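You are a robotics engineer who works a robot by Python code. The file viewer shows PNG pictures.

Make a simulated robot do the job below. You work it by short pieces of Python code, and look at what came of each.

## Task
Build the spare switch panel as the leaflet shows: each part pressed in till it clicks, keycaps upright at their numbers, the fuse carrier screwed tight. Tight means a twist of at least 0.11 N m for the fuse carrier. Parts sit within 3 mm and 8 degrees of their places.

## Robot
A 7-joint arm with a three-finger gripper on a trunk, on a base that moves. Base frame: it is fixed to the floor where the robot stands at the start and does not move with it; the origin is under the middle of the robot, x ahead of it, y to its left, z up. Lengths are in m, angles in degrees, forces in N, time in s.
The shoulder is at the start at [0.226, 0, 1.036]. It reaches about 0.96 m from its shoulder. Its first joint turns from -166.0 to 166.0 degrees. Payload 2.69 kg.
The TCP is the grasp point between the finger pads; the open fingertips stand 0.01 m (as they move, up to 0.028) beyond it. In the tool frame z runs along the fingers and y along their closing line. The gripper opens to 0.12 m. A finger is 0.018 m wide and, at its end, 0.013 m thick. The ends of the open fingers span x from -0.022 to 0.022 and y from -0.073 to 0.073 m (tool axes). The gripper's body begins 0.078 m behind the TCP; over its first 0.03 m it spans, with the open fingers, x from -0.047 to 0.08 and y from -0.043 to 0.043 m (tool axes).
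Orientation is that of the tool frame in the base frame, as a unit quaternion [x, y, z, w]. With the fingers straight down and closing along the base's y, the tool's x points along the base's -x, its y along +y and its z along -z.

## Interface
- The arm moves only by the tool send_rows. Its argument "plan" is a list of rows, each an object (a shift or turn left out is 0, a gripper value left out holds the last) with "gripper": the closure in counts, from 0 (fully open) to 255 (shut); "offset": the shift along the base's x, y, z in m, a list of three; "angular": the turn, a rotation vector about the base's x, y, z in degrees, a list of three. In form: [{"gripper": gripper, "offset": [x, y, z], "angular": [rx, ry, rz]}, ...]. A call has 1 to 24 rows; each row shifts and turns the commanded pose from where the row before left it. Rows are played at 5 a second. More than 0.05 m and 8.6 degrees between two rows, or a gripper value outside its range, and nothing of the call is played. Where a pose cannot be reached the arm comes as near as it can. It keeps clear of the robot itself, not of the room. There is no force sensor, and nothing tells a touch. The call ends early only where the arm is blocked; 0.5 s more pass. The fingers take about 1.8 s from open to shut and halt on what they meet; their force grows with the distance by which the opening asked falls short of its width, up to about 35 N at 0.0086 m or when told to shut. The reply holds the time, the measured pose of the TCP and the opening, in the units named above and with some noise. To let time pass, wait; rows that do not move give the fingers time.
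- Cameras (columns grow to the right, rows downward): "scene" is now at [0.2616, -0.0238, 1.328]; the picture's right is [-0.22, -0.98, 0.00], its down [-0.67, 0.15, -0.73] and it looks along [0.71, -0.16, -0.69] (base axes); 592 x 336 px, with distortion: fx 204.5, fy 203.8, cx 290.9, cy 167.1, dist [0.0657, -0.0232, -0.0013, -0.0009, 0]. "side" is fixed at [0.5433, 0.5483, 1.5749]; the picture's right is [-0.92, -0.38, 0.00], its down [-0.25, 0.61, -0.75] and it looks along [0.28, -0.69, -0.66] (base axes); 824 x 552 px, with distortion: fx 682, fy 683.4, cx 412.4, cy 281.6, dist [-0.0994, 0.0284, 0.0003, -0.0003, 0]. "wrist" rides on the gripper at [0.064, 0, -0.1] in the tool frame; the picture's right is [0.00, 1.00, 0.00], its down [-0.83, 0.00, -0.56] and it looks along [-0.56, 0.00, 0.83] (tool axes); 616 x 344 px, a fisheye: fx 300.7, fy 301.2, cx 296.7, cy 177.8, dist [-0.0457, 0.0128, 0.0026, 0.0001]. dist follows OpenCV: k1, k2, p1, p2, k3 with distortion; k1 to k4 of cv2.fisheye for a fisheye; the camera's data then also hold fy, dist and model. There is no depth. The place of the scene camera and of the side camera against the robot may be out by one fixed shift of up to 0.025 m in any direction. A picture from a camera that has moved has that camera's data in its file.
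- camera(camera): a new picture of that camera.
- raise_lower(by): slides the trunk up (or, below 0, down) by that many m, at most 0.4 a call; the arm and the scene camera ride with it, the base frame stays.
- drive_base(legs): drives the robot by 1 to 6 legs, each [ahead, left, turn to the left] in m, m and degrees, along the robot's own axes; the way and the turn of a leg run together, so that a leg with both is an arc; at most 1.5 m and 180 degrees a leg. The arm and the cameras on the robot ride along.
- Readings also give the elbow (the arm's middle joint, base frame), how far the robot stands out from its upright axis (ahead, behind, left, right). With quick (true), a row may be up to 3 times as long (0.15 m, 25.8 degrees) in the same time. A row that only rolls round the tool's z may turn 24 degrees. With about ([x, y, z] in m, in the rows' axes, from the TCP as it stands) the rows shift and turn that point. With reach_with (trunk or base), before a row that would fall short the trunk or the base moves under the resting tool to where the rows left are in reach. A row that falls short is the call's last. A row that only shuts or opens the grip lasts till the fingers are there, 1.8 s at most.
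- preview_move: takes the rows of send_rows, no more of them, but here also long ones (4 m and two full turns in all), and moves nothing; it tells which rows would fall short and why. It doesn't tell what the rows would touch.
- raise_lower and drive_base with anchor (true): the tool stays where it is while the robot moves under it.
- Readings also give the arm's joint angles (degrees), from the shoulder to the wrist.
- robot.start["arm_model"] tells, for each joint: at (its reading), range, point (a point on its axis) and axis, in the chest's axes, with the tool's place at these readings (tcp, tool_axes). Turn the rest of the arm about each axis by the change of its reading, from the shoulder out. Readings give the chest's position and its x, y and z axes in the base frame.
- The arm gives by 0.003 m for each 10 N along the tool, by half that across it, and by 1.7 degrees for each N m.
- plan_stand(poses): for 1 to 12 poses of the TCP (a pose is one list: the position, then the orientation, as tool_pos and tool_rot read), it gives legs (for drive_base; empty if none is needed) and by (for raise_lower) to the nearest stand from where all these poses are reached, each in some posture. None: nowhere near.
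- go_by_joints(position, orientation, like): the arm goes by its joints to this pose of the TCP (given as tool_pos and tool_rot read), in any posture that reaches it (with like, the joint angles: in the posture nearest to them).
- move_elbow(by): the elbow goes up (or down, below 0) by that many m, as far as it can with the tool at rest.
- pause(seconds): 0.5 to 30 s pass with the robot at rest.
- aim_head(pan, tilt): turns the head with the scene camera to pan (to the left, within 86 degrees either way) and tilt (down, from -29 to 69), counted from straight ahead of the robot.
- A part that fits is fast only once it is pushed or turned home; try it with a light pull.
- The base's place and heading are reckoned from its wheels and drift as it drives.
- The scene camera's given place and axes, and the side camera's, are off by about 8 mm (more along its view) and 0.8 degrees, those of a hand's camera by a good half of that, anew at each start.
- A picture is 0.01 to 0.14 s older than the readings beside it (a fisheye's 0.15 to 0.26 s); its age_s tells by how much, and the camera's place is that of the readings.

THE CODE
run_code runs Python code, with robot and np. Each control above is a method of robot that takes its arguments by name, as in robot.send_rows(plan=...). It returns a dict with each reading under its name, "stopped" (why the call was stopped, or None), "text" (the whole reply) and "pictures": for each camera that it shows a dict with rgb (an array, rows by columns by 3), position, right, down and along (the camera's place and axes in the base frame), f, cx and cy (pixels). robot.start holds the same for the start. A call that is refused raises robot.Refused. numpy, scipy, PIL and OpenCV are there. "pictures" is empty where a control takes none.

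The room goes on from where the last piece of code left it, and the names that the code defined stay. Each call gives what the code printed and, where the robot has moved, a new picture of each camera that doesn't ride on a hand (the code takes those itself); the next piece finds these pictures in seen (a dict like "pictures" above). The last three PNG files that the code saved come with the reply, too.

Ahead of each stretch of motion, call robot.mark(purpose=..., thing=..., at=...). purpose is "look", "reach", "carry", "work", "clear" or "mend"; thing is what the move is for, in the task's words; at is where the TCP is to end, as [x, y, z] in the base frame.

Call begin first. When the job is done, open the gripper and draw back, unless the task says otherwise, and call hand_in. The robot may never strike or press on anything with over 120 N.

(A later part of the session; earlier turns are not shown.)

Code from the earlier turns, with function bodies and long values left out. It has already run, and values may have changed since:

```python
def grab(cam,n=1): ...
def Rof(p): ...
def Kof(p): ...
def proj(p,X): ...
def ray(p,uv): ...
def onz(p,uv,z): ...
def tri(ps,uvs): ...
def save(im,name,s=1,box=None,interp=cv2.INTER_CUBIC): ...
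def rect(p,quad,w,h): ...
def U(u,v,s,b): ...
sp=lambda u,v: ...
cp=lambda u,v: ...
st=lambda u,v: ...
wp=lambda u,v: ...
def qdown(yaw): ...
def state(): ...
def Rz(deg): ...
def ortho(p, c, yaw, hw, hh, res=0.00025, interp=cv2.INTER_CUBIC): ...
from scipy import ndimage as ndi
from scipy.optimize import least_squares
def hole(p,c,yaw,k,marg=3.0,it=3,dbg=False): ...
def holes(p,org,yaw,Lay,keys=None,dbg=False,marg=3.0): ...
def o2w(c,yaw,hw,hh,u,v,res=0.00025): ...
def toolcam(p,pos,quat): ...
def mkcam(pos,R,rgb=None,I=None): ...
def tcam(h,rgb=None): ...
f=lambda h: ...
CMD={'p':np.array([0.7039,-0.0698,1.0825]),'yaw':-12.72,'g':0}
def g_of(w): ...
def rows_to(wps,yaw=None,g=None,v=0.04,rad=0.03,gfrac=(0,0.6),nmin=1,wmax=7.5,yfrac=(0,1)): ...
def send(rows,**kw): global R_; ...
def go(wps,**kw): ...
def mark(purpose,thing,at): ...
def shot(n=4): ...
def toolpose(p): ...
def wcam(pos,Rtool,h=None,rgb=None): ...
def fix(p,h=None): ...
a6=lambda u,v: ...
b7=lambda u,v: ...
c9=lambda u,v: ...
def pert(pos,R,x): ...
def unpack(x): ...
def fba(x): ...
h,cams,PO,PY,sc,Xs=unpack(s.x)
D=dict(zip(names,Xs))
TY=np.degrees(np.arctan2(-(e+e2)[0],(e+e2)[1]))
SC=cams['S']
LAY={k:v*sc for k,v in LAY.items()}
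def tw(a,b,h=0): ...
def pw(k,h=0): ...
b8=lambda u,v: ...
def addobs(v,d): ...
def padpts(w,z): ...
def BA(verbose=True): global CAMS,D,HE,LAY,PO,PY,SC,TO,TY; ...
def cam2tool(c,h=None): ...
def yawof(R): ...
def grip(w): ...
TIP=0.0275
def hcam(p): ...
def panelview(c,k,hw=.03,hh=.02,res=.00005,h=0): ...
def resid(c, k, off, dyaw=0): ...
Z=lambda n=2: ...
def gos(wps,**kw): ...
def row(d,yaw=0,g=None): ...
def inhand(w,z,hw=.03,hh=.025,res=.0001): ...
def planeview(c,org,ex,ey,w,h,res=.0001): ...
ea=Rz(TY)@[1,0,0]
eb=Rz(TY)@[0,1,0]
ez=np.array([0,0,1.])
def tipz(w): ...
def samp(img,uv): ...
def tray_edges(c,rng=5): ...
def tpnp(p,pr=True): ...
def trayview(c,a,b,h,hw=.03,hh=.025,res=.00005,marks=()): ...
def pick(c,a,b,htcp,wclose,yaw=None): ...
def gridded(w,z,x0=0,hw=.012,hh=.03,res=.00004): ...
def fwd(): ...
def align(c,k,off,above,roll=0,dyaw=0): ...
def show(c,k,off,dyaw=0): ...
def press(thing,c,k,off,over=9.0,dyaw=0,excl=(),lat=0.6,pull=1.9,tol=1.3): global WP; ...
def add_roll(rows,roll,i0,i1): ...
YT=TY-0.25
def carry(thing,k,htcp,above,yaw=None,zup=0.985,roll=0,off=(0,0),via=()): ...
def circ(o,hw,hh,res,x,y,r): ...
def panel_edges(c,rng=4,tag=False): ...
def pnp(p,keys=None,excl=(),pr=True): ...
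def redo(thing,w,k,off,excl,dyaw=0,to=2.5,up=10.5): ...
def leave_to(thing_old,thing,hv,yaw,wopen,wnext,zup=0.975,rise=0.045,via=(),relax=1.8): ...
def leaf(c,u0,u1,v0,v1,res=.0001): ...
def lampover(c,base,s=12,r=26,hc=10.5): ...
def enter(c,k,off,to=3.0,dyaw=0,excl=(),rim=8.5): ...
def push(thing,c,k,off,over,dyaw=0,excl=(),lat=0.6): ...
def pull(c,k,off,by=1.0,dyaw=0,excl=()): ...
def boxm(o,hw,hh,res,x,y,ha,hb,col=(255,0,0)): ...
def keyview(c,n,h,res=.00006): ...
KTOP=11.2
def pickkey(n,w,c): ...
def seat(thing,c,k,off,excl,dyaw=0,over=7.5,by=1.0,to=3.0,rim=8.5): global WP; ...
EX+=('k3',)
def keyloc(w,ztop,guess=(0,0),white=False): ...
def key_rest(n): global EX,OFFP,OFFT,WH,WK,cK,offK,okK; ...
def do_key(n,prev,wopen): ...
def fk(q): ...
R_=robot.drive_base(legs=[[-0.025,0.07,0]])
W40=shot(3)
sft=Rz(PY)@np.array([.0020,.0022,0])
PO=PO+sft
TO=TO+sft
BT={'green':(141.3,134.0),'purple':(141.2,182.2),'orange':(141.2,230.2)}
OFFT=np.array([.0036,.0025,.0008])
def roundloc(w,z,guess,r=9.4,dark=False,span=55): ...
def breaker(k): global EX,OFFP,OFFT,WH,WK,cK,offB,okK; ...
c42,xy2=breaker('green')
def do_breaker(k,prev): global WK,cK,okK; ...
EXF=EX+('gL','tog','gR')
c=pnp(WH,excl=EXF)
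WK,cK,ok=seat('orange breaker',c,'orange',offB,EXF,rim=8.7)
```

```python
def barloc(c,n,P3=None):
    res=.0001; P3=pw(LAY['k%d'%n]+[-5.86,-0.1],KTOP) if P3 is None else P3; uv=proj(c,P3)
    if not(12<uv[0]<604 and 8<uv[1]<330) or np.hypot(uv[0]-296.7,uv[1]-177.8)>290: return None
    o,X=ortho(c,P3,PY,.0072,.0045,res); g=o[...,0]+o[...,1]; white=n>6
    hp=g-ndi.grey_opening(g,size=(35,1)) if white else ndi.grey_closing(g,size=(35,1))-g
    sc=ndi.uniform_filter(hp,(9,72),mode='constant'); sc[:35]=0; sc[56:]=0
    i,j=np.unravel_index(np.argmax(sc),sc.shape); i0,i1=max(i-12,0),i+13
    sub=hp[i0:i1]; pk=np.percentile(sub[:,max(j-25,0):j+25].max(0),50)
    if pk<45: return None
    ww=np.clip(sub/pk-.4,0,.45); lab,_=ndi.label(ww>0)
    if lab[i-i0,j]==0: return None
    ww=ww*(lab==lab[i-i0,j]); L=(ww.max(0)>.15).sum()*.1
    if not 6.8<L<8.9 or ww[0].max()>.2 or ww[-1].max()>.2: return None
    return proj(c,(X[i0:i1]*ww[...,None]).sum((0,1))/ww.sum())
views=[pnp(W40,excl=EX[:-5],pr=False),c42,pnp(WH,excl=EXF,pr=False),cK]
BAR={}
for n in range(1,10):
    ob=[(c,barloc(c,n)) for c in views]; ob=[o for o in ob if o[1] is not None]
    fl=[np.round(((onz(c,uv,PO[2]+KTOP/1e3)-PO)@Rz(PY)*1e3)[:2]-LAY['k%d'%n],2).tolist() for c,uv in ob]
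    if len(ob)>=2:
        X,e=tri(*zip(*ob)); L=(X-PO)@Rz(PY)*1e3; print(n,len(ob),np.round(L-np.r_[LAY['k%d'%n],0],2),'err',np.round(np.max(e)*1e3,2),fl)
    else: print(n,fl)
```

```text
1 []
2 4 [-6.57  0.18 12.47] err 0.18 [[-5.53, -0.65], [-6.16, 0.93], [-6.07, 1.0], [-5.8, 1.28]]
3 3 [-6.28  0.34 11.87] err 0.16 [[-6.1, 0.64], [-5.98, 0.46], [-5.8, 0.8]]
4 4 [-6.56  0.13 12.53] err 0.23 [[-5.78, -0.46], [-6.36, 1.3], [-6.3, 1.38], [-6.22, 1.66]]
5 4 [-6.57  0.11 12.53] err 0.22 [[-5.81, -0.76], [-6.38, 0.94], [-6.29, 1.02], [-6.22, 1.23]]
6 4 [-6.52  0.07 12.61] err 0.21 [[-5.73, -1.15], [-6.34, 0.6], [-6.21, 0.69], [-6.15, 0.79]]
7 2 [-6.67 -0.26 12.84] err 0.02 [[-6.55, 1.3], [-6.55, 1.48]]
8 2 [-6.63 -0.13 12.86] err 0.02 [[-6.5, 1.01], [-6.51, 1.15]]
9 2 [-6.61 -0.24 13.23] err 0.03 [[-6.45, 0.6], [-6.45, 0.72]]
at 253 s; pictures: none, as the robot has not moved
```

```python
BARX={n:pw(LAY['k%d'%n]+[-6.56,0.1],12.55) for n in range(1,10)}
def pnp(p,keys=None,excl=(),pr=True):
    tp=toolpose(p); tp=(0.5*(tp[0]+p['read'])+[.0007,.0012,-.001],tp[1]); c=wcam(*tp,None,p['rgb'])
    ks=[k for k in (keys or LAY) if k not in excl and np.linalg.norm(pw(k)[:2]-tp[0][:2])<0.19]
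    for it in range(3):
        hs=holes(c,PO,PY,LAY,ks,marg=3.5 if it==0 else 2.2); ed=panel_edges(c,6 if it==0 else 2.5)
        bs={} if it==0 else {n:barloc(c,n,BARX[n]) for n in BARX}; bs={n:u for n,u in bs.items() if u is not None and np.linalg.norm(u-proj(c,BARX[n]))<2}
        for rep in range(4):
            X=np.array([pw(k) for k in hs]+[BARX[n] for n in bs]).reshape(-1,3); uv=np.array(list(hs.values())+list(bs.values())).reshape(-1,2); sg=np.array([.2]*len(hs)+[.35]*len(bs))[:,None]
            def f(x):
                cc=wcam(*pert(*tp,x)); return np.r_[((proj(cc,X)-uv)/sg).ravel(),((proj(cc,ed[0])-ed[2])*ed[1]).sum(1)/.5 if len(ed) else [],x[:3]/.002,x[3:]/np.radians(.2)]
            s=least_squares(f,np.zeros(6),x_scale=1e-3,loss='soft_l1'); e=np.linalg.norm(s.fun[:2*len(X)].reshape(-1,2)*sg,axis=1)
            if len(hs)<3 or e[:len(hs)].max()<0.8: break
            hs.pop(list(hs)[int(np.argmax(e[:len(hs)]))])
        pos,R=pert(*tp,s.x); c=wcam(pos,R,None,p['rgb'])
    c['tp']=pos;c['tR']=R;c['hs']=hs;c['bs']=bs
    if pr: print('pnp',len(hs),len(bs),'+',len(ed[0]) if len(ed) else 0,'rms px %.2f %.2f'%(np.sqrt(np.mean(e**2)) if len(e) else 0,np.median(abs(s.fun[2*len(X):-6]))*.74),'vs cmd',np.round((pos-p['cmd']['p'])*1e3,2),'vs read',np.round((pos-p['read'])*1e3,1),'yaw %.2f'%yawof(R),'tilt',np.round(np.degrees(R[:2,2]),2))
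    return c
show(pnp(WK,excl=EX),'orange',offB)
hv=tw(*BT['purple'],19.5+3)+[0,0,TIP]-OFFT
leave_to('orange breaker','purple breaker',hv,YT,0.028,0.033,zup=0.98)
c43,xy2=breaker('purple'); print(R_['joint angles'],R_['elbow'])
save(panelview(c43,'purple',.06,.03,.00008),'b.png')
```

```text
pnp 3 8 + 107 rms px 0.22 0.17 vs cmd [ 2.15  2.24 -1.  ] vs read [ 0.7  2.2 -1. ] yaw -16.37 tilt [ 0.12 -0.32]
  to go (fwd,left,up) mm [-0.05 -0.03  0.22] yaw 0.18
t=254.3 cmd=[ 0.6641 -0.1439  0.9296] err=[ 0.7  0.4 -0.1] yaw=-16.55/-16.16 tilt=[ 0.19 -0.26] w=0.028 stop=None
t=258.1 cmd=[1.0744 0.0775 0.9127] err=[2.3 1.  1.5] yaw=-14.14/-13.65 tilt=[0. 0.] w=0.0326 stop=None
tray 90 rms px 0.06 vs cmd [4.86 3.64 1.37] yaw -13.81 tilt [-0.36  0.05]
  round part at [-0.74 -1.28] guess [-1.1 -1.1] res 0.10
  in tray [141.8342 182.4561   0.998 ]
pick corr [ -1.06  -1.5  -18.59] 0.41
t=259.4 cmd=[1.0731 0.0763 0.8942] err=[0.7 0.1 1.2] yaw=-13.67/-13.24 tilt=[ 0.11 -0.01] w=0.0326 stop=None
t=260.3 cmd=[1.0731 0.0763 0.8942] err=[ 0.7 -0.   1.1] yaw=-13.67/-13.24 tilt=[ 0.11 -0.01] w=0.0184 stop=None
tray 79 rms px 0.10 vs cmd [4.61 3.34 1.2 ] yaw -13.31 tilt [-0.28  0.05]
  round part at [0.3  0.29] guess [0.  0.3] res 0.06
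t=265.5 cmd=[ 0.6228 -0.132   0.934 ] err=[1.2 1.7 0.3] yaw=-16.55/-16.19 tilt=[ 0.11 -0.02] w=0.0178 stop=None
pnp 1 5 + 89 rms px 0.14 0.11 vs cmd [ 1.82  3.07 -1.08] vs read [ 0.6  1.4 -1.4] yaw -16.49 tilt [-0.04 -0.01]
  round part at [-0.93 -0.15] guess [0.3 0.3] res 0.28
  to go (fwd,left,up) mm [  0.17  -0.69 -12.7 ] yaw 0.30
[118.9, 85.2, -66.1, 117.5, 97.0, -113.2, 2.9] [0.3129, -0.0158, 1.0242]
at 266 s; pictures: scene, side, a.png, b.png
```

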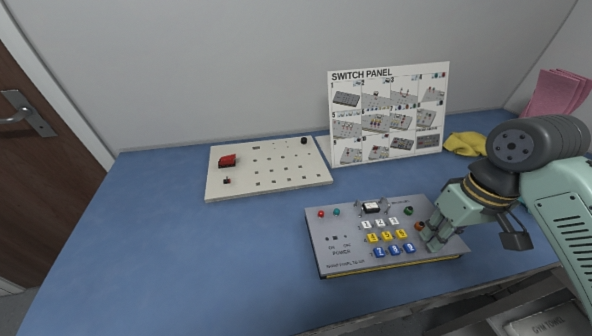

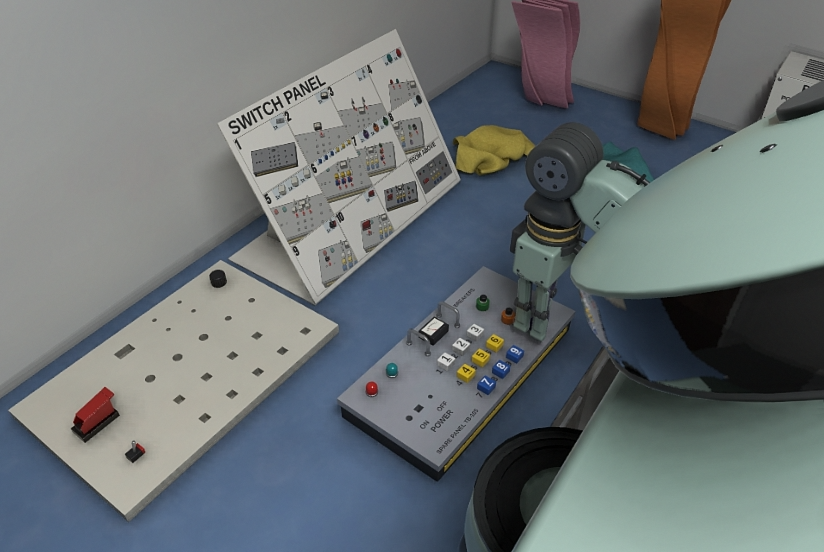

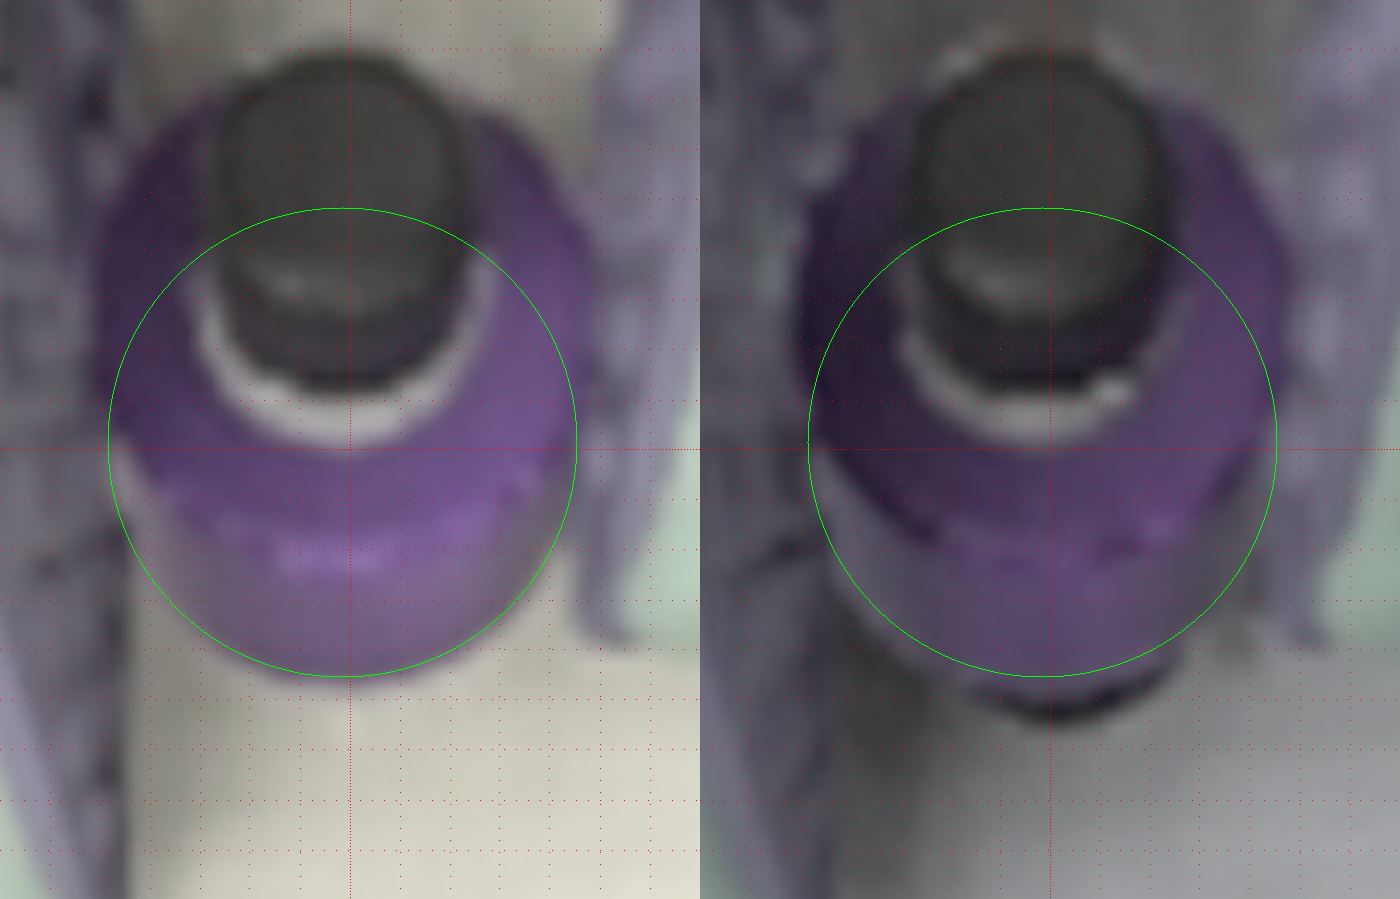

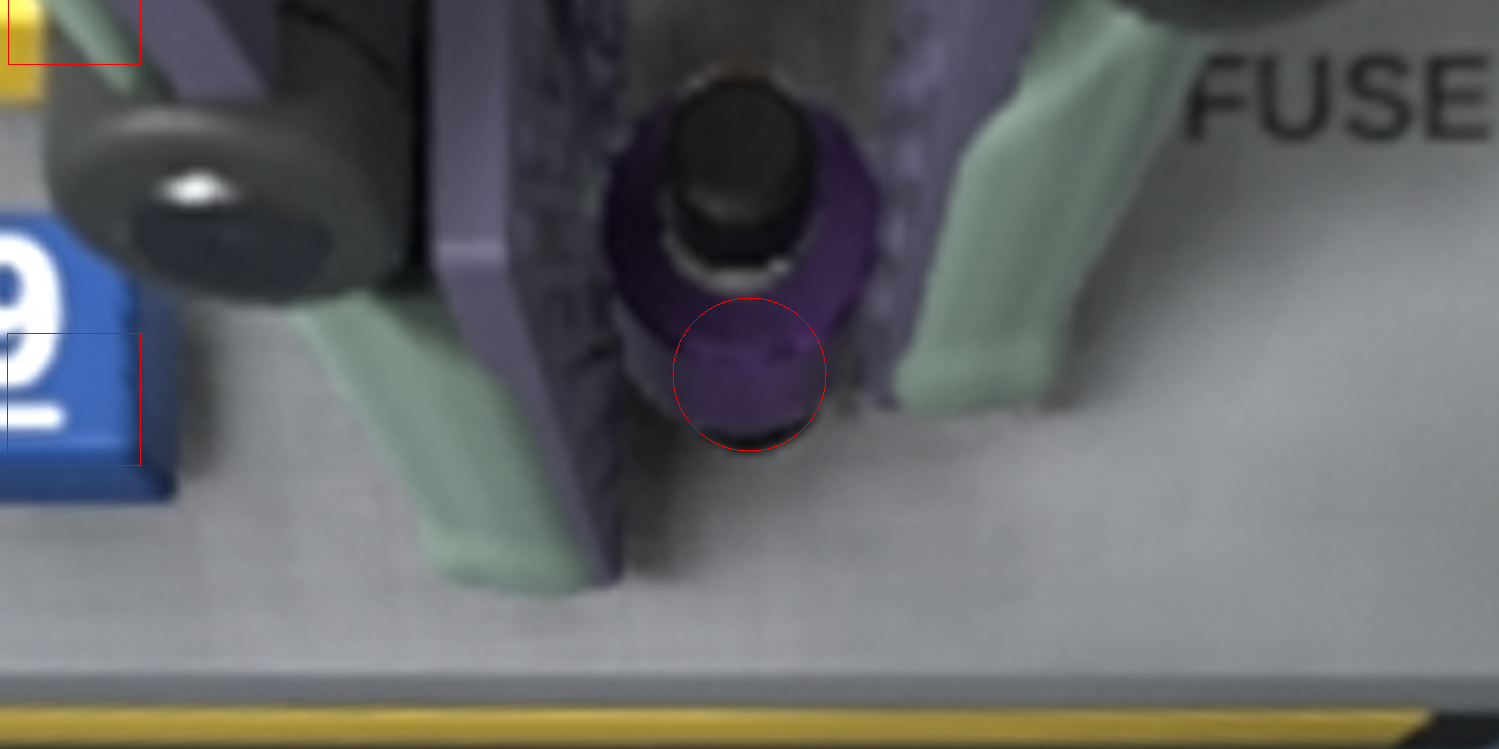

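```python
offB[0]=-0.05; show(c43,'purple',offB)
WK,cK,ok=seat('purple breaker',c43,'purple',offB,EX,rim=8.7); print(ok,R_['joint angles'],R_['elbow'])
save(np.hstack([gridded(x,1+offB[2],0,.014,.018,.00005) for x in(WH,WK)]),'a.png')
```

```text
to go (fwd,left,up) mm [  0.52  -0.7  -12.7 ] yaw 0.30
t=267.2 cmd=[ 0.6231 -0.1328  0.9243] err=[1.9 2.3 1.1] yaw=-16.10/-15.89 tilt=[ 0.11 -0.02] w=0.0178 stop=None
pnp 1 4 + 90 rms px 0.18 0.09 vs cmd [ 1.46  2.9  -0.16] vs read [-0.4  0.6 -1.3] yaw -15.94 tilt [-0.01 -0.07]
  to go (fwd,left,up) mm [ 0.28  0.3  -3.92] yaw -0.25
t=268.5 cmd=[ 0.6233 -0.1327  0.9127] err=[1.5 1.1 8.6] yaw=-15.98/-15.89 tilt=[ 0.32 -0.16] w=0.0178 stop=None
pnp 1 4 + 88 rms px 0.23 0.09 vs cmd [1.56 2.95 7.49] vs read [ 0.1  1.9 -1.1] yaw -15.86 tilt [ 0.15 -0.17]
  to go (fwd,left,up) mm [-0.07  0.07  0.01] yaw -0.33
t=269.6 cmd=[ 0.6233 -0.1327  0.9212] err=[1.6 1.1 0.1] yaw=-15.98/-15.89 tilt=[ 0.23 -0.03] w=0.0178 stop=None
pnp 1 4 + 88 rms px 0.23 0.12 vs cmd [ 1.62  2.9  -1.  ] vs read [ 0.   1.8 -1.1] yaw -15.82 tilt [ 0.05 -0.07]
  moved in pull [-0.  0.  0.] HOLDS
True [119.2, 83.7, -67.1, 118.1, 95.3, -112.9, 1.9] [0.3088, -0.0146, 1.0124]
at 270 s; pictures: scene, side, a.png
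```

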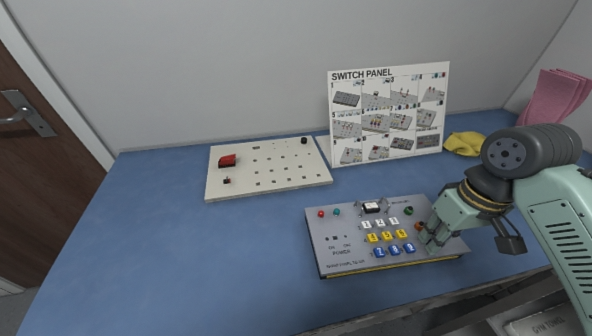

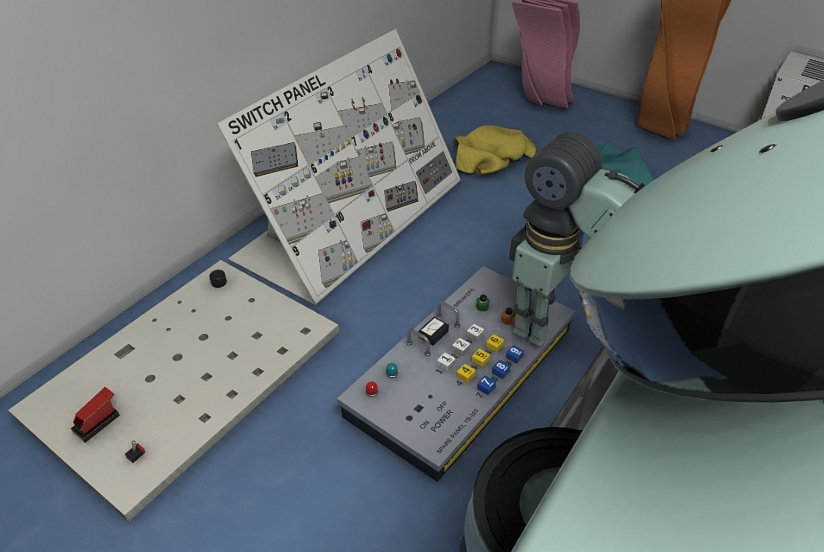

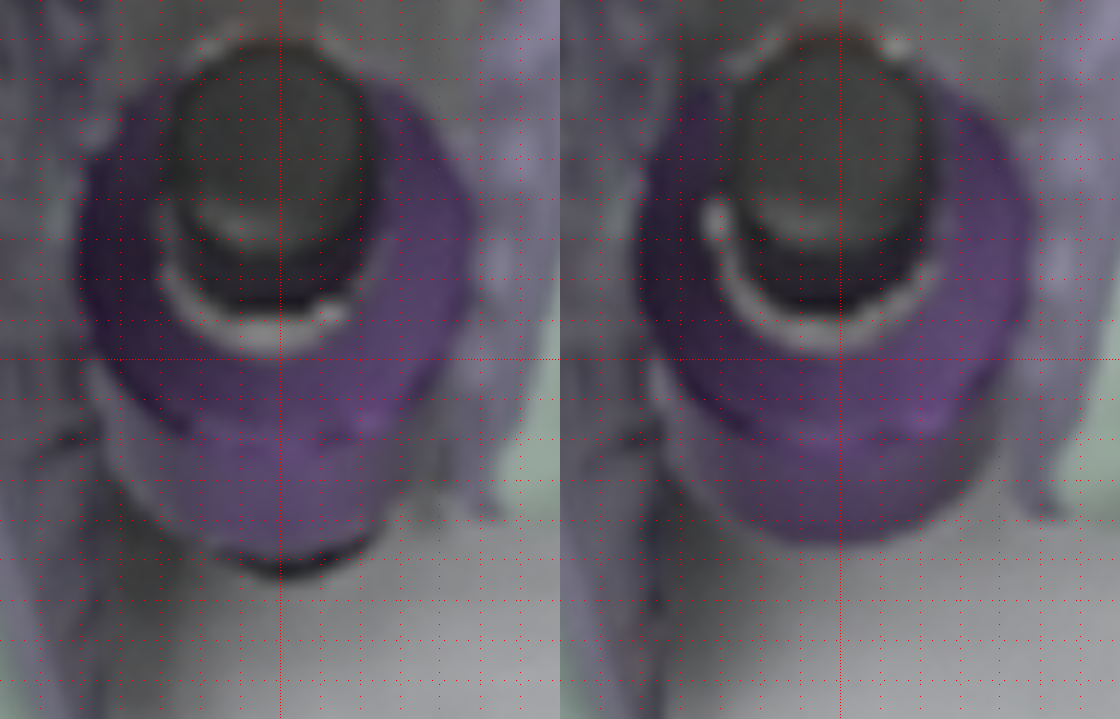

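```python
OFFT=np.array([.0042,.003,.001])
hv=tw(211.5,39.3,15.5+6)+[0,0,TIP]-OFFT
via=[tw(40,62,108)]
p=CMD['p']; print(robot.preview_move(plan=rows_to([[p[0],p[1],.975],*via,[hv[0],hv[1],.955],hv],yaw=YT))['text'])
mark('clear','purple breaker',CMD['p']+[0,0,.045])
send([row([0,0,-.0018]),row([0,0,0],g=g_of(.028)),row([0,0,0]),row([0,0,0.002]),row([0,0,0.008])])
mark('reach','fuse carrier',hv)
p=CMD['p'].copy()
gos([[p[0],p[1],.975],*via,tw(150,46,92)],yaw=YT,g=g_of(.037),gfrac=(.2,1),v=.045,rad=.04)
print(R_['elbow'],R_['joint angles'])
W44=shot(2); c44=tpnp(W44); save(W44,'a.png',2); save(grab('scene',3),'b.png',7,(240,30,420,200))
```

```text
every row is in reach
t=271.3 cmd=[ 0.6233 -0.1327  0.9294] err=[1.2 1.6 1.6] yaw=-15.98/-15.89 tilt=[ 0.23 -0.03] w=0.0279 stop=None
t=274.8 cmd=[ 1.0543 -0.0545  0.9558] err=[ 3.2  1.7 -0.4] yaw=-14.14/-13.65 tilt=[-0.24 -0.09] w=0.0366 stop=None
[0.6986, -0.0286, 1.1314] [53.3, 105.1, -87.6, 66.9, 102.9, -98.2, 16.2]
tray 97 rms px 0.10 vs cmd [ 6.46  5.37 -0.96] yaw -13.79 tilt [-0.32  0.07]
at 275 s; pictures: scene, side, a.png, b.png
```

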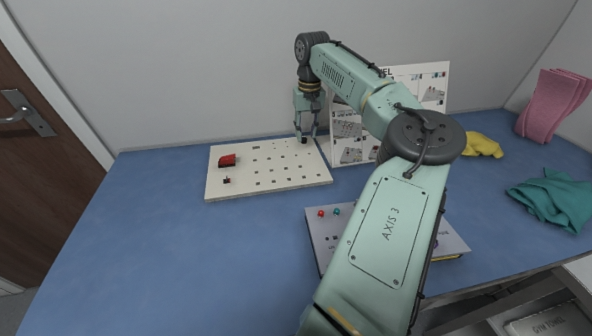

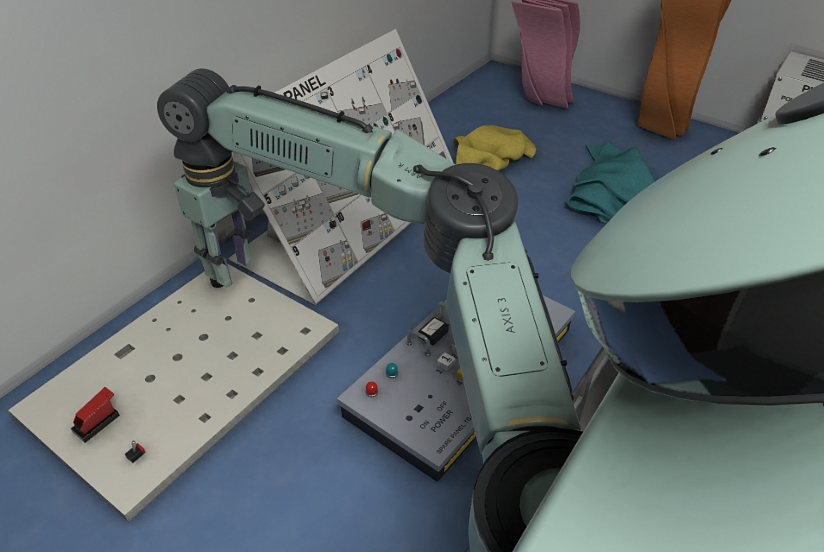

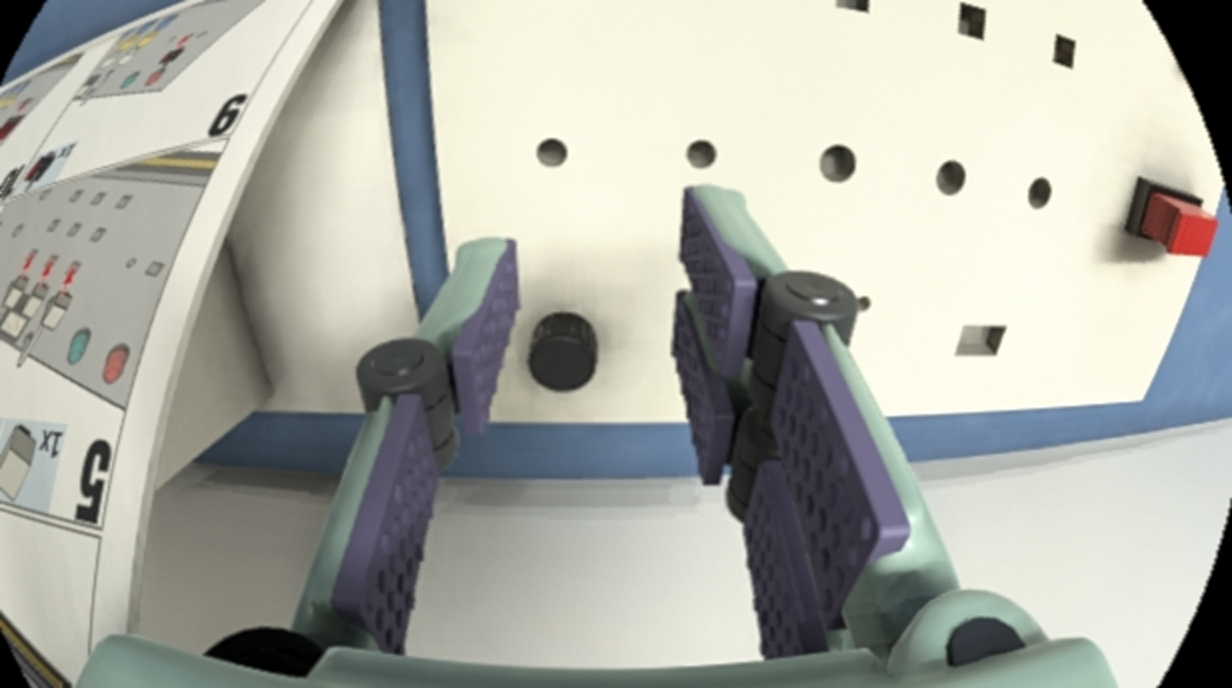

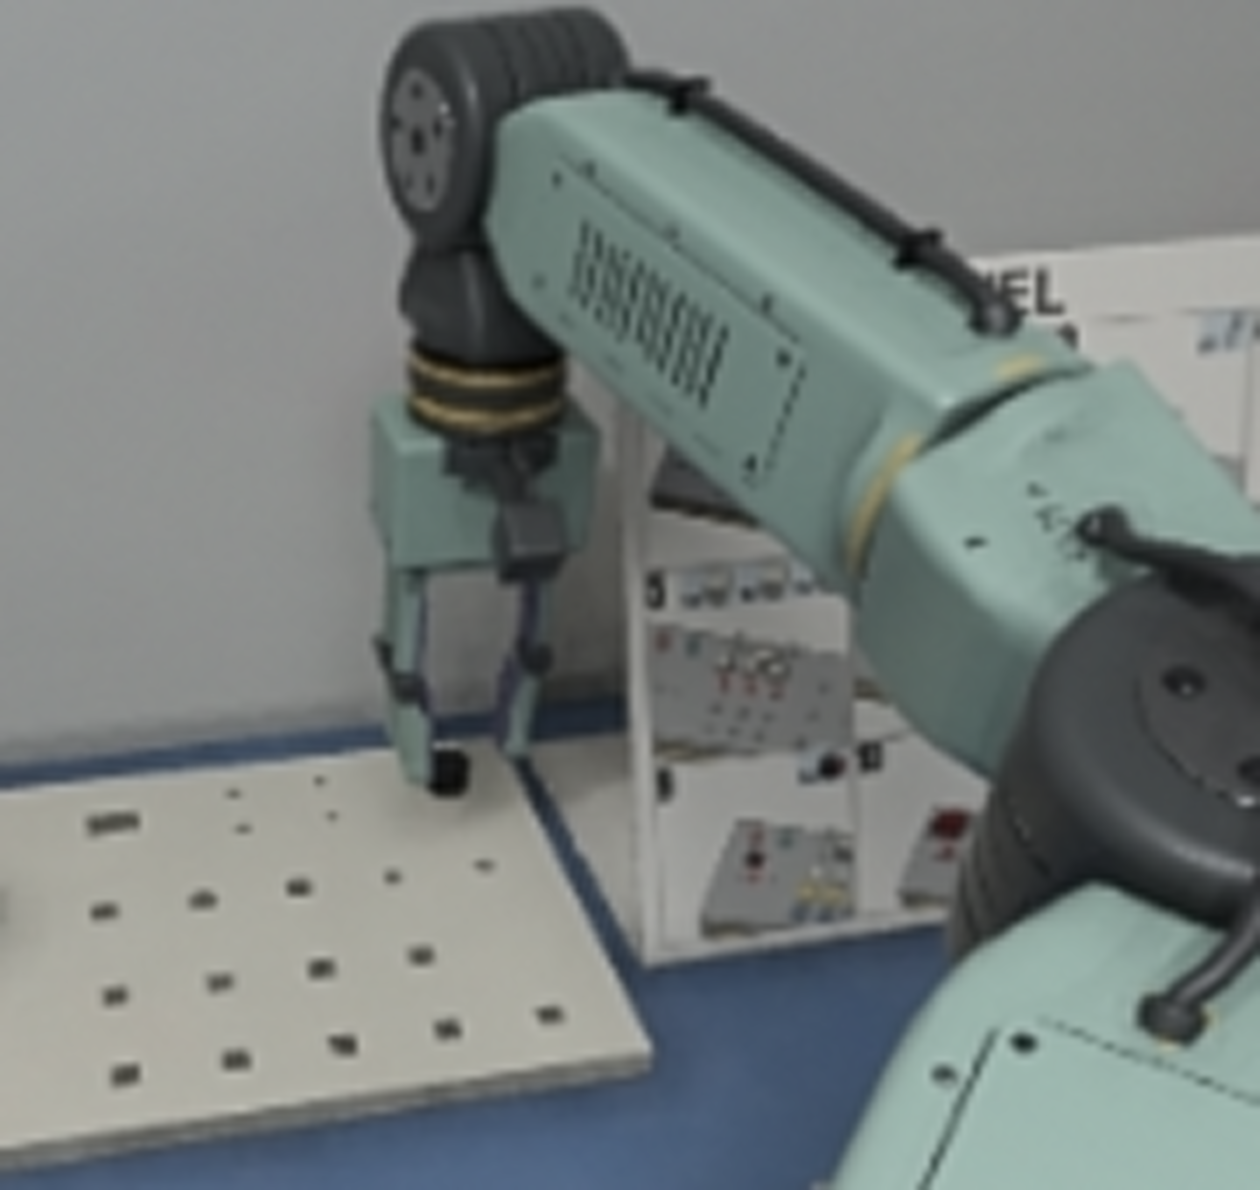

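```python
o=D['lBL']+sft; ey=(0.154*ea+0.2646*ez); ey/=np.linalg.norm(ey); nn=np.cross(ey,eb); bs_=[]
for uv in[(330,22),(222,228),(155,420),(128,560)]:
    v=ray(c44,U(*uv,2,(0,0)))[0]; X=c44['position']+v*((o-c44['position'])@nn)/(v@nn); L=(X-TO)@Rz(TY)*1e3; print(np.round(L,1)); bs_.append(L[1])
print('gap to body',39.3-43-max(bs_))
assert max(bs_)<-17
OFFT=np.array([.0055,.0045,0.0005])
hv=tw(211.5,39.3,15.5+6)+[0,0,TIP]-OFFT
gos([hv+[0,0,.025]-0.012*ea,hv],v=.025,rad=.03)
W45=shot(3); c45=tpnp(W45); print(R_['elbow'],R_['joint angles'])
save(np.hstack([np.clip(trayview(c45,211.5,39.3,h,.018,.024,marks=[(0,0,r)])*1.6,0,255) for h,r in((1,12.5),(15.5,12.5))]),'a.png'); save(grab('scene',3),'b.png',7,(240,30,420,200))
```

```text
[ 91.2 -17.2  34.7]
[126.5 -19.   95.4]
[146.1 -20.8 129.2]
[158.2 -21.3 149.9]
gap to body 13.519598757289923
t=276.3 cmd=[ 1.1071 -0.0797  0.9123] err=[1.4 1.  1.3] yaw=-13.55/-13.65 tilt=[ 0.11 -0.01] w=0.0366 stop=None
tray 64 rms px 0.10 vs cmd [5.89 3.64 1.04] yaw -13.36 tilt [-0.01 -0.02]
[0.7585, 0.0046, 1.1072] [42.5, 100.5, -91.0, 47.5, 98.4, -96.2, 6.3]
at 276 s; pictures: scene, side, a.png, b.png
```

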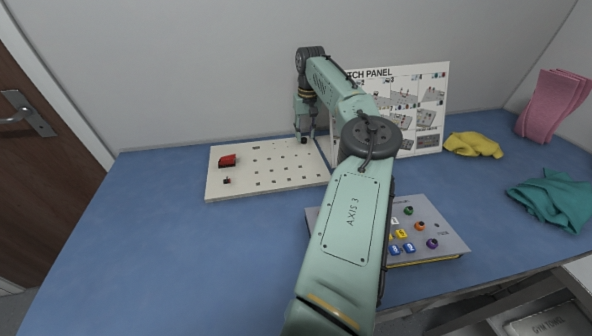

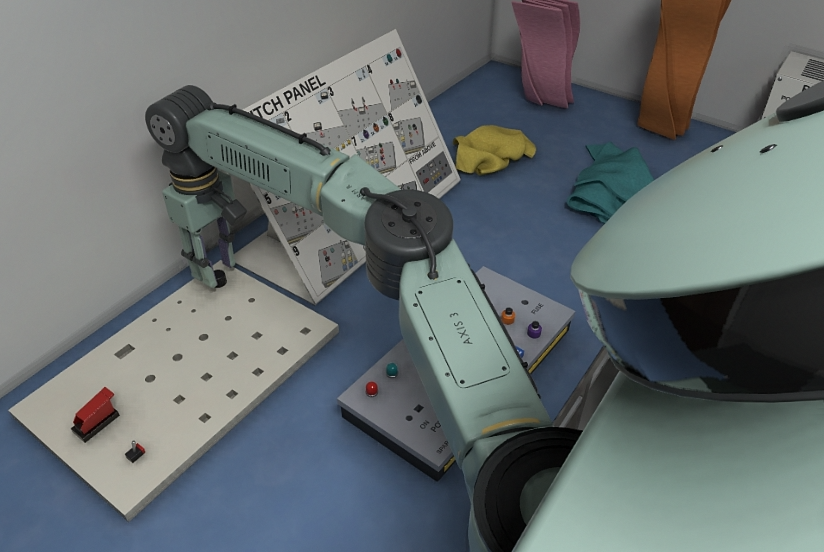

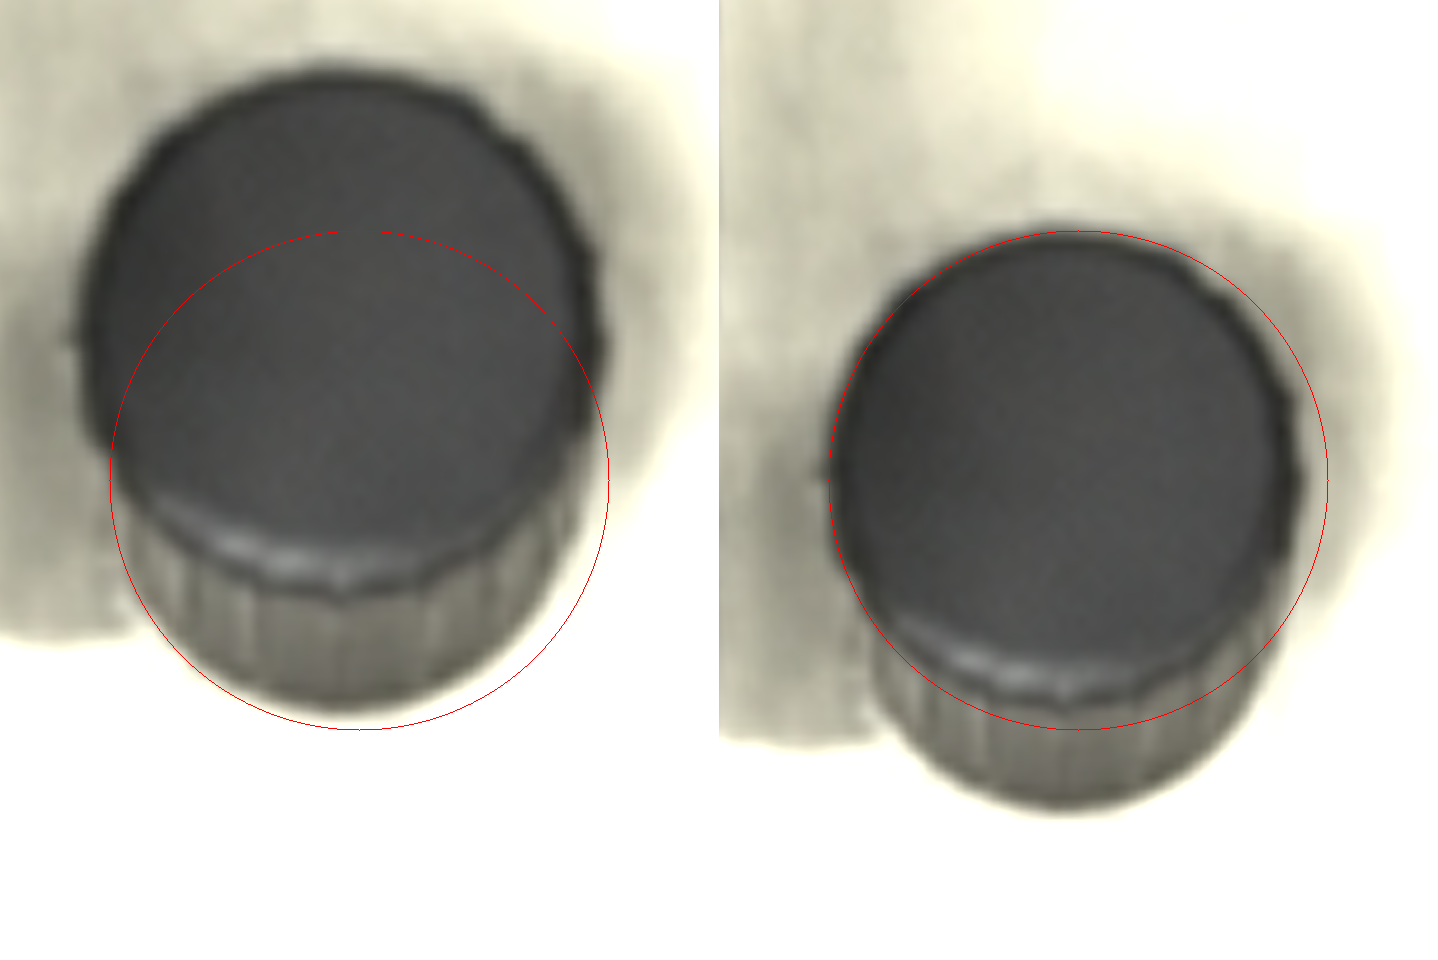

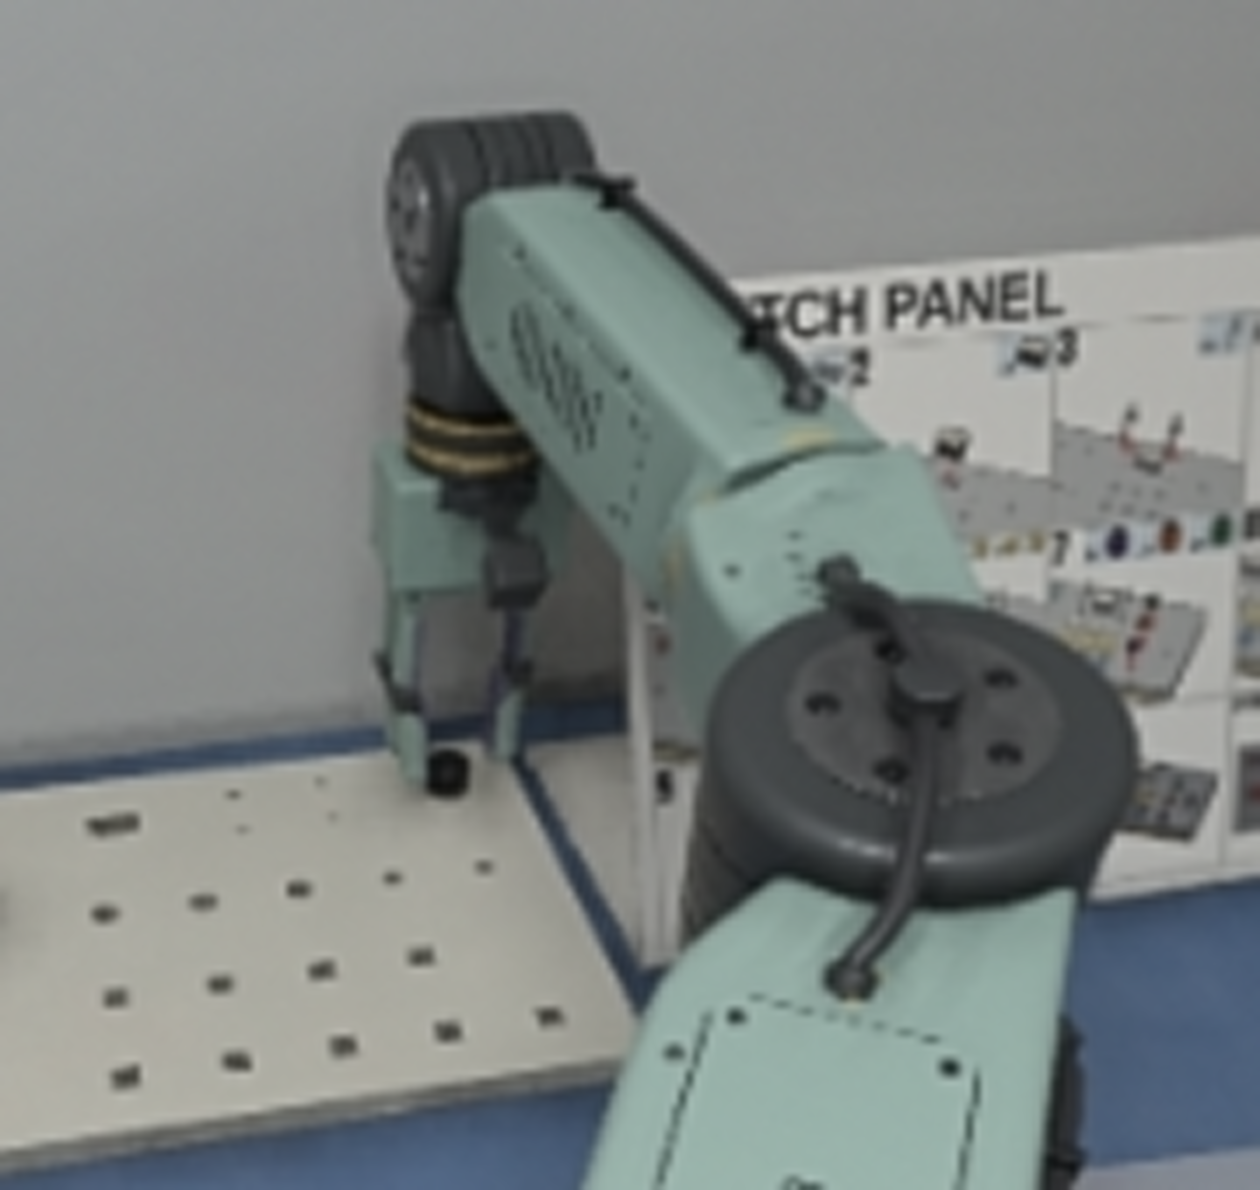

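```python
pick(c45,211.8,40.1-.2,33.4,0.012); W46=shot(3); c46=tpnp(W46); hF=(c46['tp'][2]-TO[2])*1e3
xy=roundloc(W46,1-hF,(0,0),r=11.9,dark=True,span=35); print(hF)
mark('carry','fuse carrier',pw('fuse',hF+8))
p=CMD['p'].copy(); CMD['p']=p+[0,0,.012]
rows=rows_to([p+[0,0,.06],tw(40,55,110)],v=.04,rad=.03); CMD['p']=p
send([row([0,0,.004]),row([0,0,.008])]+rows); print(R_['joint angles'])
W47=shot(3); S47=grab('side',4)
uv=proj(SC,CMD['p']-sft+[0,0,-.035]); save(S47,'b.png',14,(int(uv[0])-35,int(uv[1])-35,int(uv[0])+35,int(uv[1])+35))
save(np.hstack([circ(gridded(x,1-hF,0,.016,.022,.00004),.016,.022,.00004,*xy,11.9) for x in(W46,W47)]),'a.png')
```

```text
pick corr [ -0.27   1.35 -16.14] -0.04
t=277.6 cmd=[ 1.1071 -0.0784  0.8962] err=[ 1.7  1.  -0.2] yaw=-13.55/-13.69 tilt=[ 0.11 -0.01] w=0.0366 stop=None
t=278.6 cmd=[ 1.1071 -0.0784  0.8962] err=[ 1.7  1.  -0.3] yaw=-13.89/-13.69 tilt=[ 0.21 -0.14] w=0.0232 stop=None
tray 63 rms px 0.08 vs cmd [4.7  3.64 0.38] yaw -13.65 tilt [-0.03  0.  ]
  round part at [1.   0.16] guess [0 0] res 0.04
32.74612781403275
t=281.1 cmd=[ 0.9494 -0.0202  0.9738] err=[-0.7  1.9 -0.2] yaw=-13.89/-13.69 tilt=[ 0.21 -0.14] w=0.0232 stop=None
[72.1, 108.9, -81.5, 94.6, 109.5, -96.3, 26.3]
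at 281 s; pictures: scene, side, b.png, a.png
```

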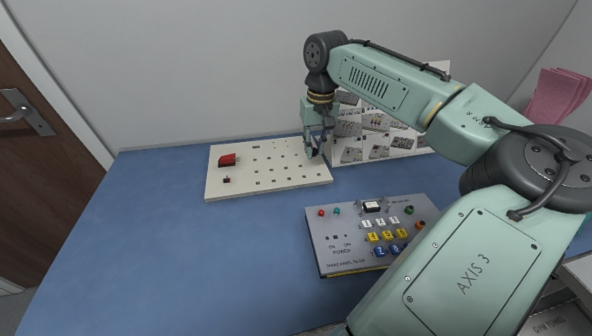

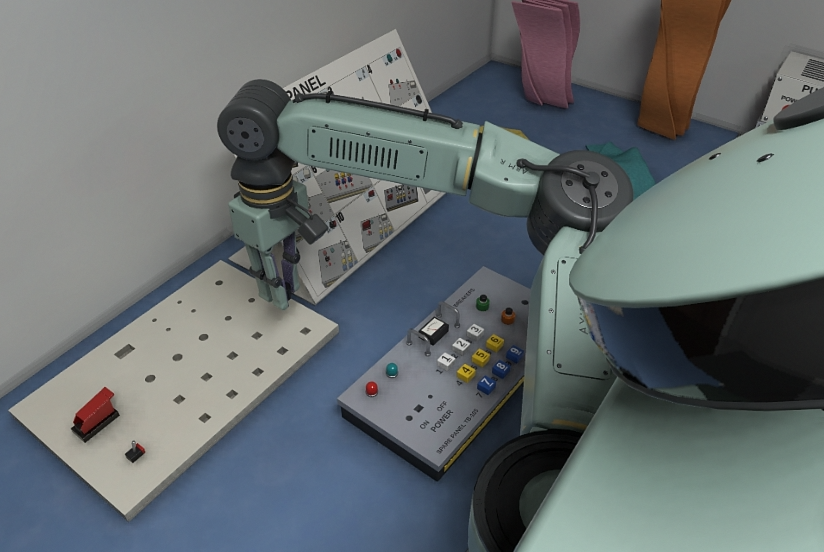

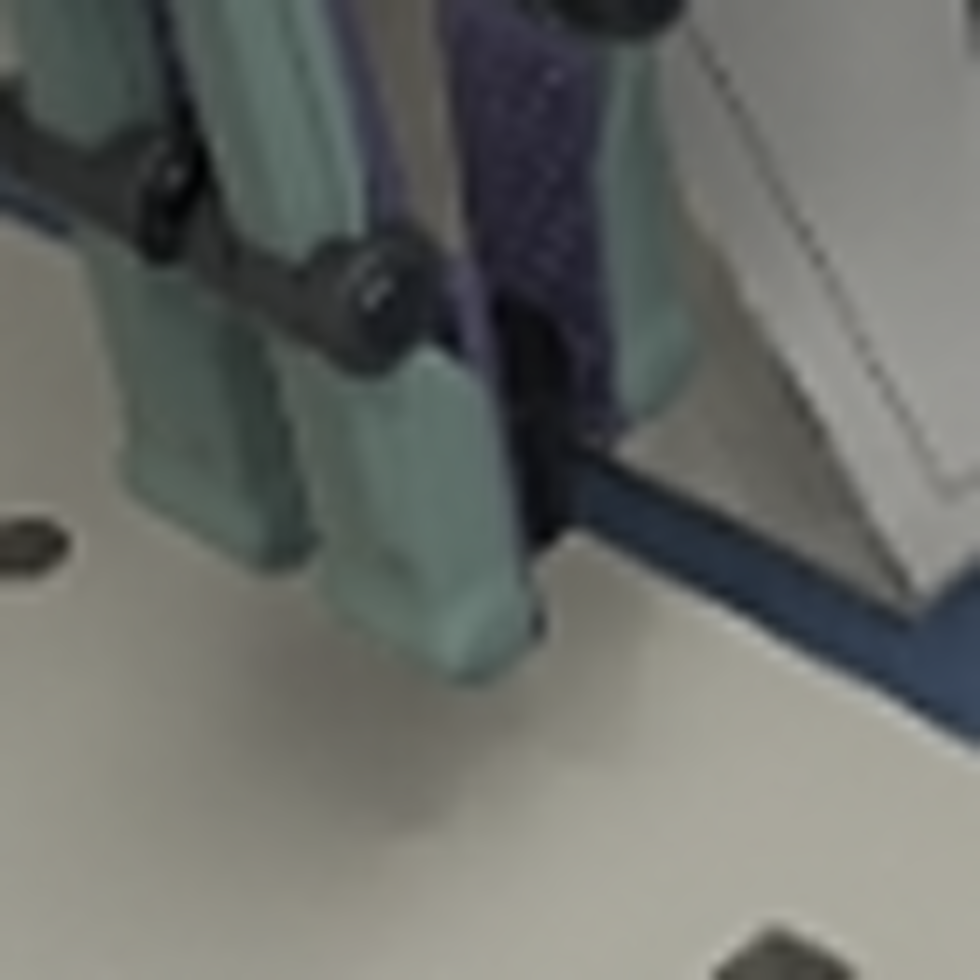

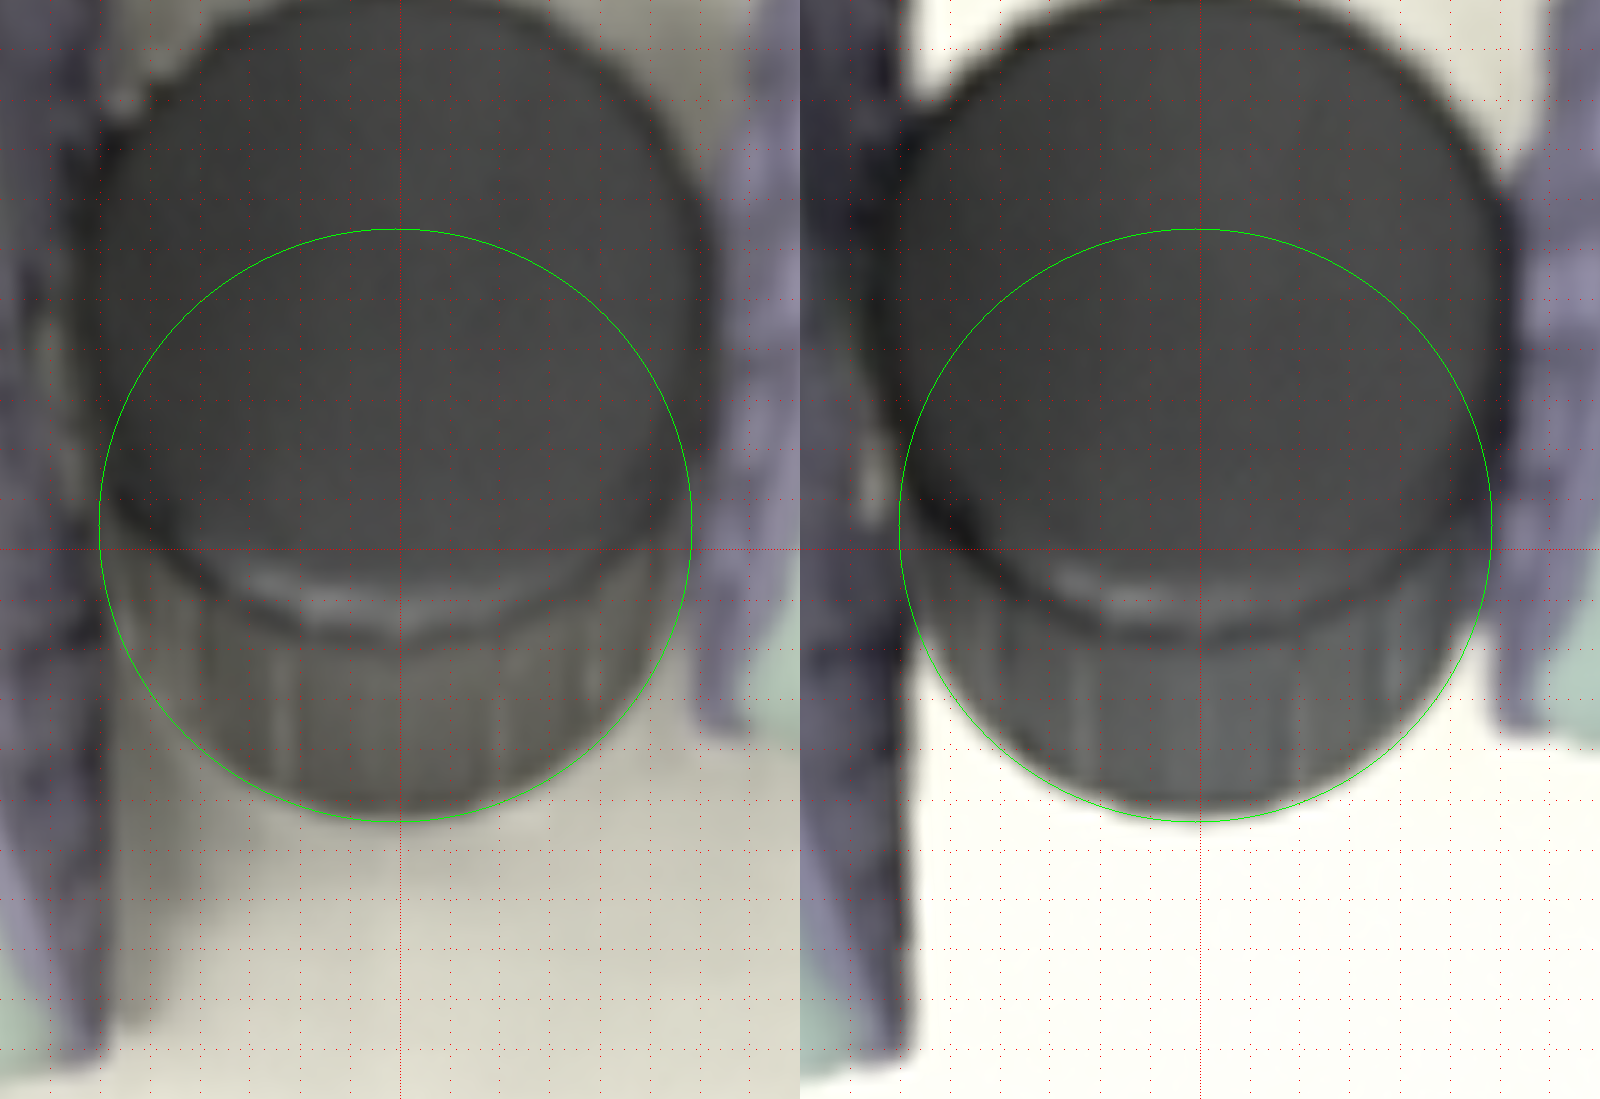

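```python
import inspect
s=grab('side',6); save(s,'s.png',1.6)
sc=grab('scene',6); save(sc,'sc.png',2.2)
w=shot(4); save(w,'w.png',2)
```

```text
at 281 s; pictures: s.png, sc.png, w.png
```

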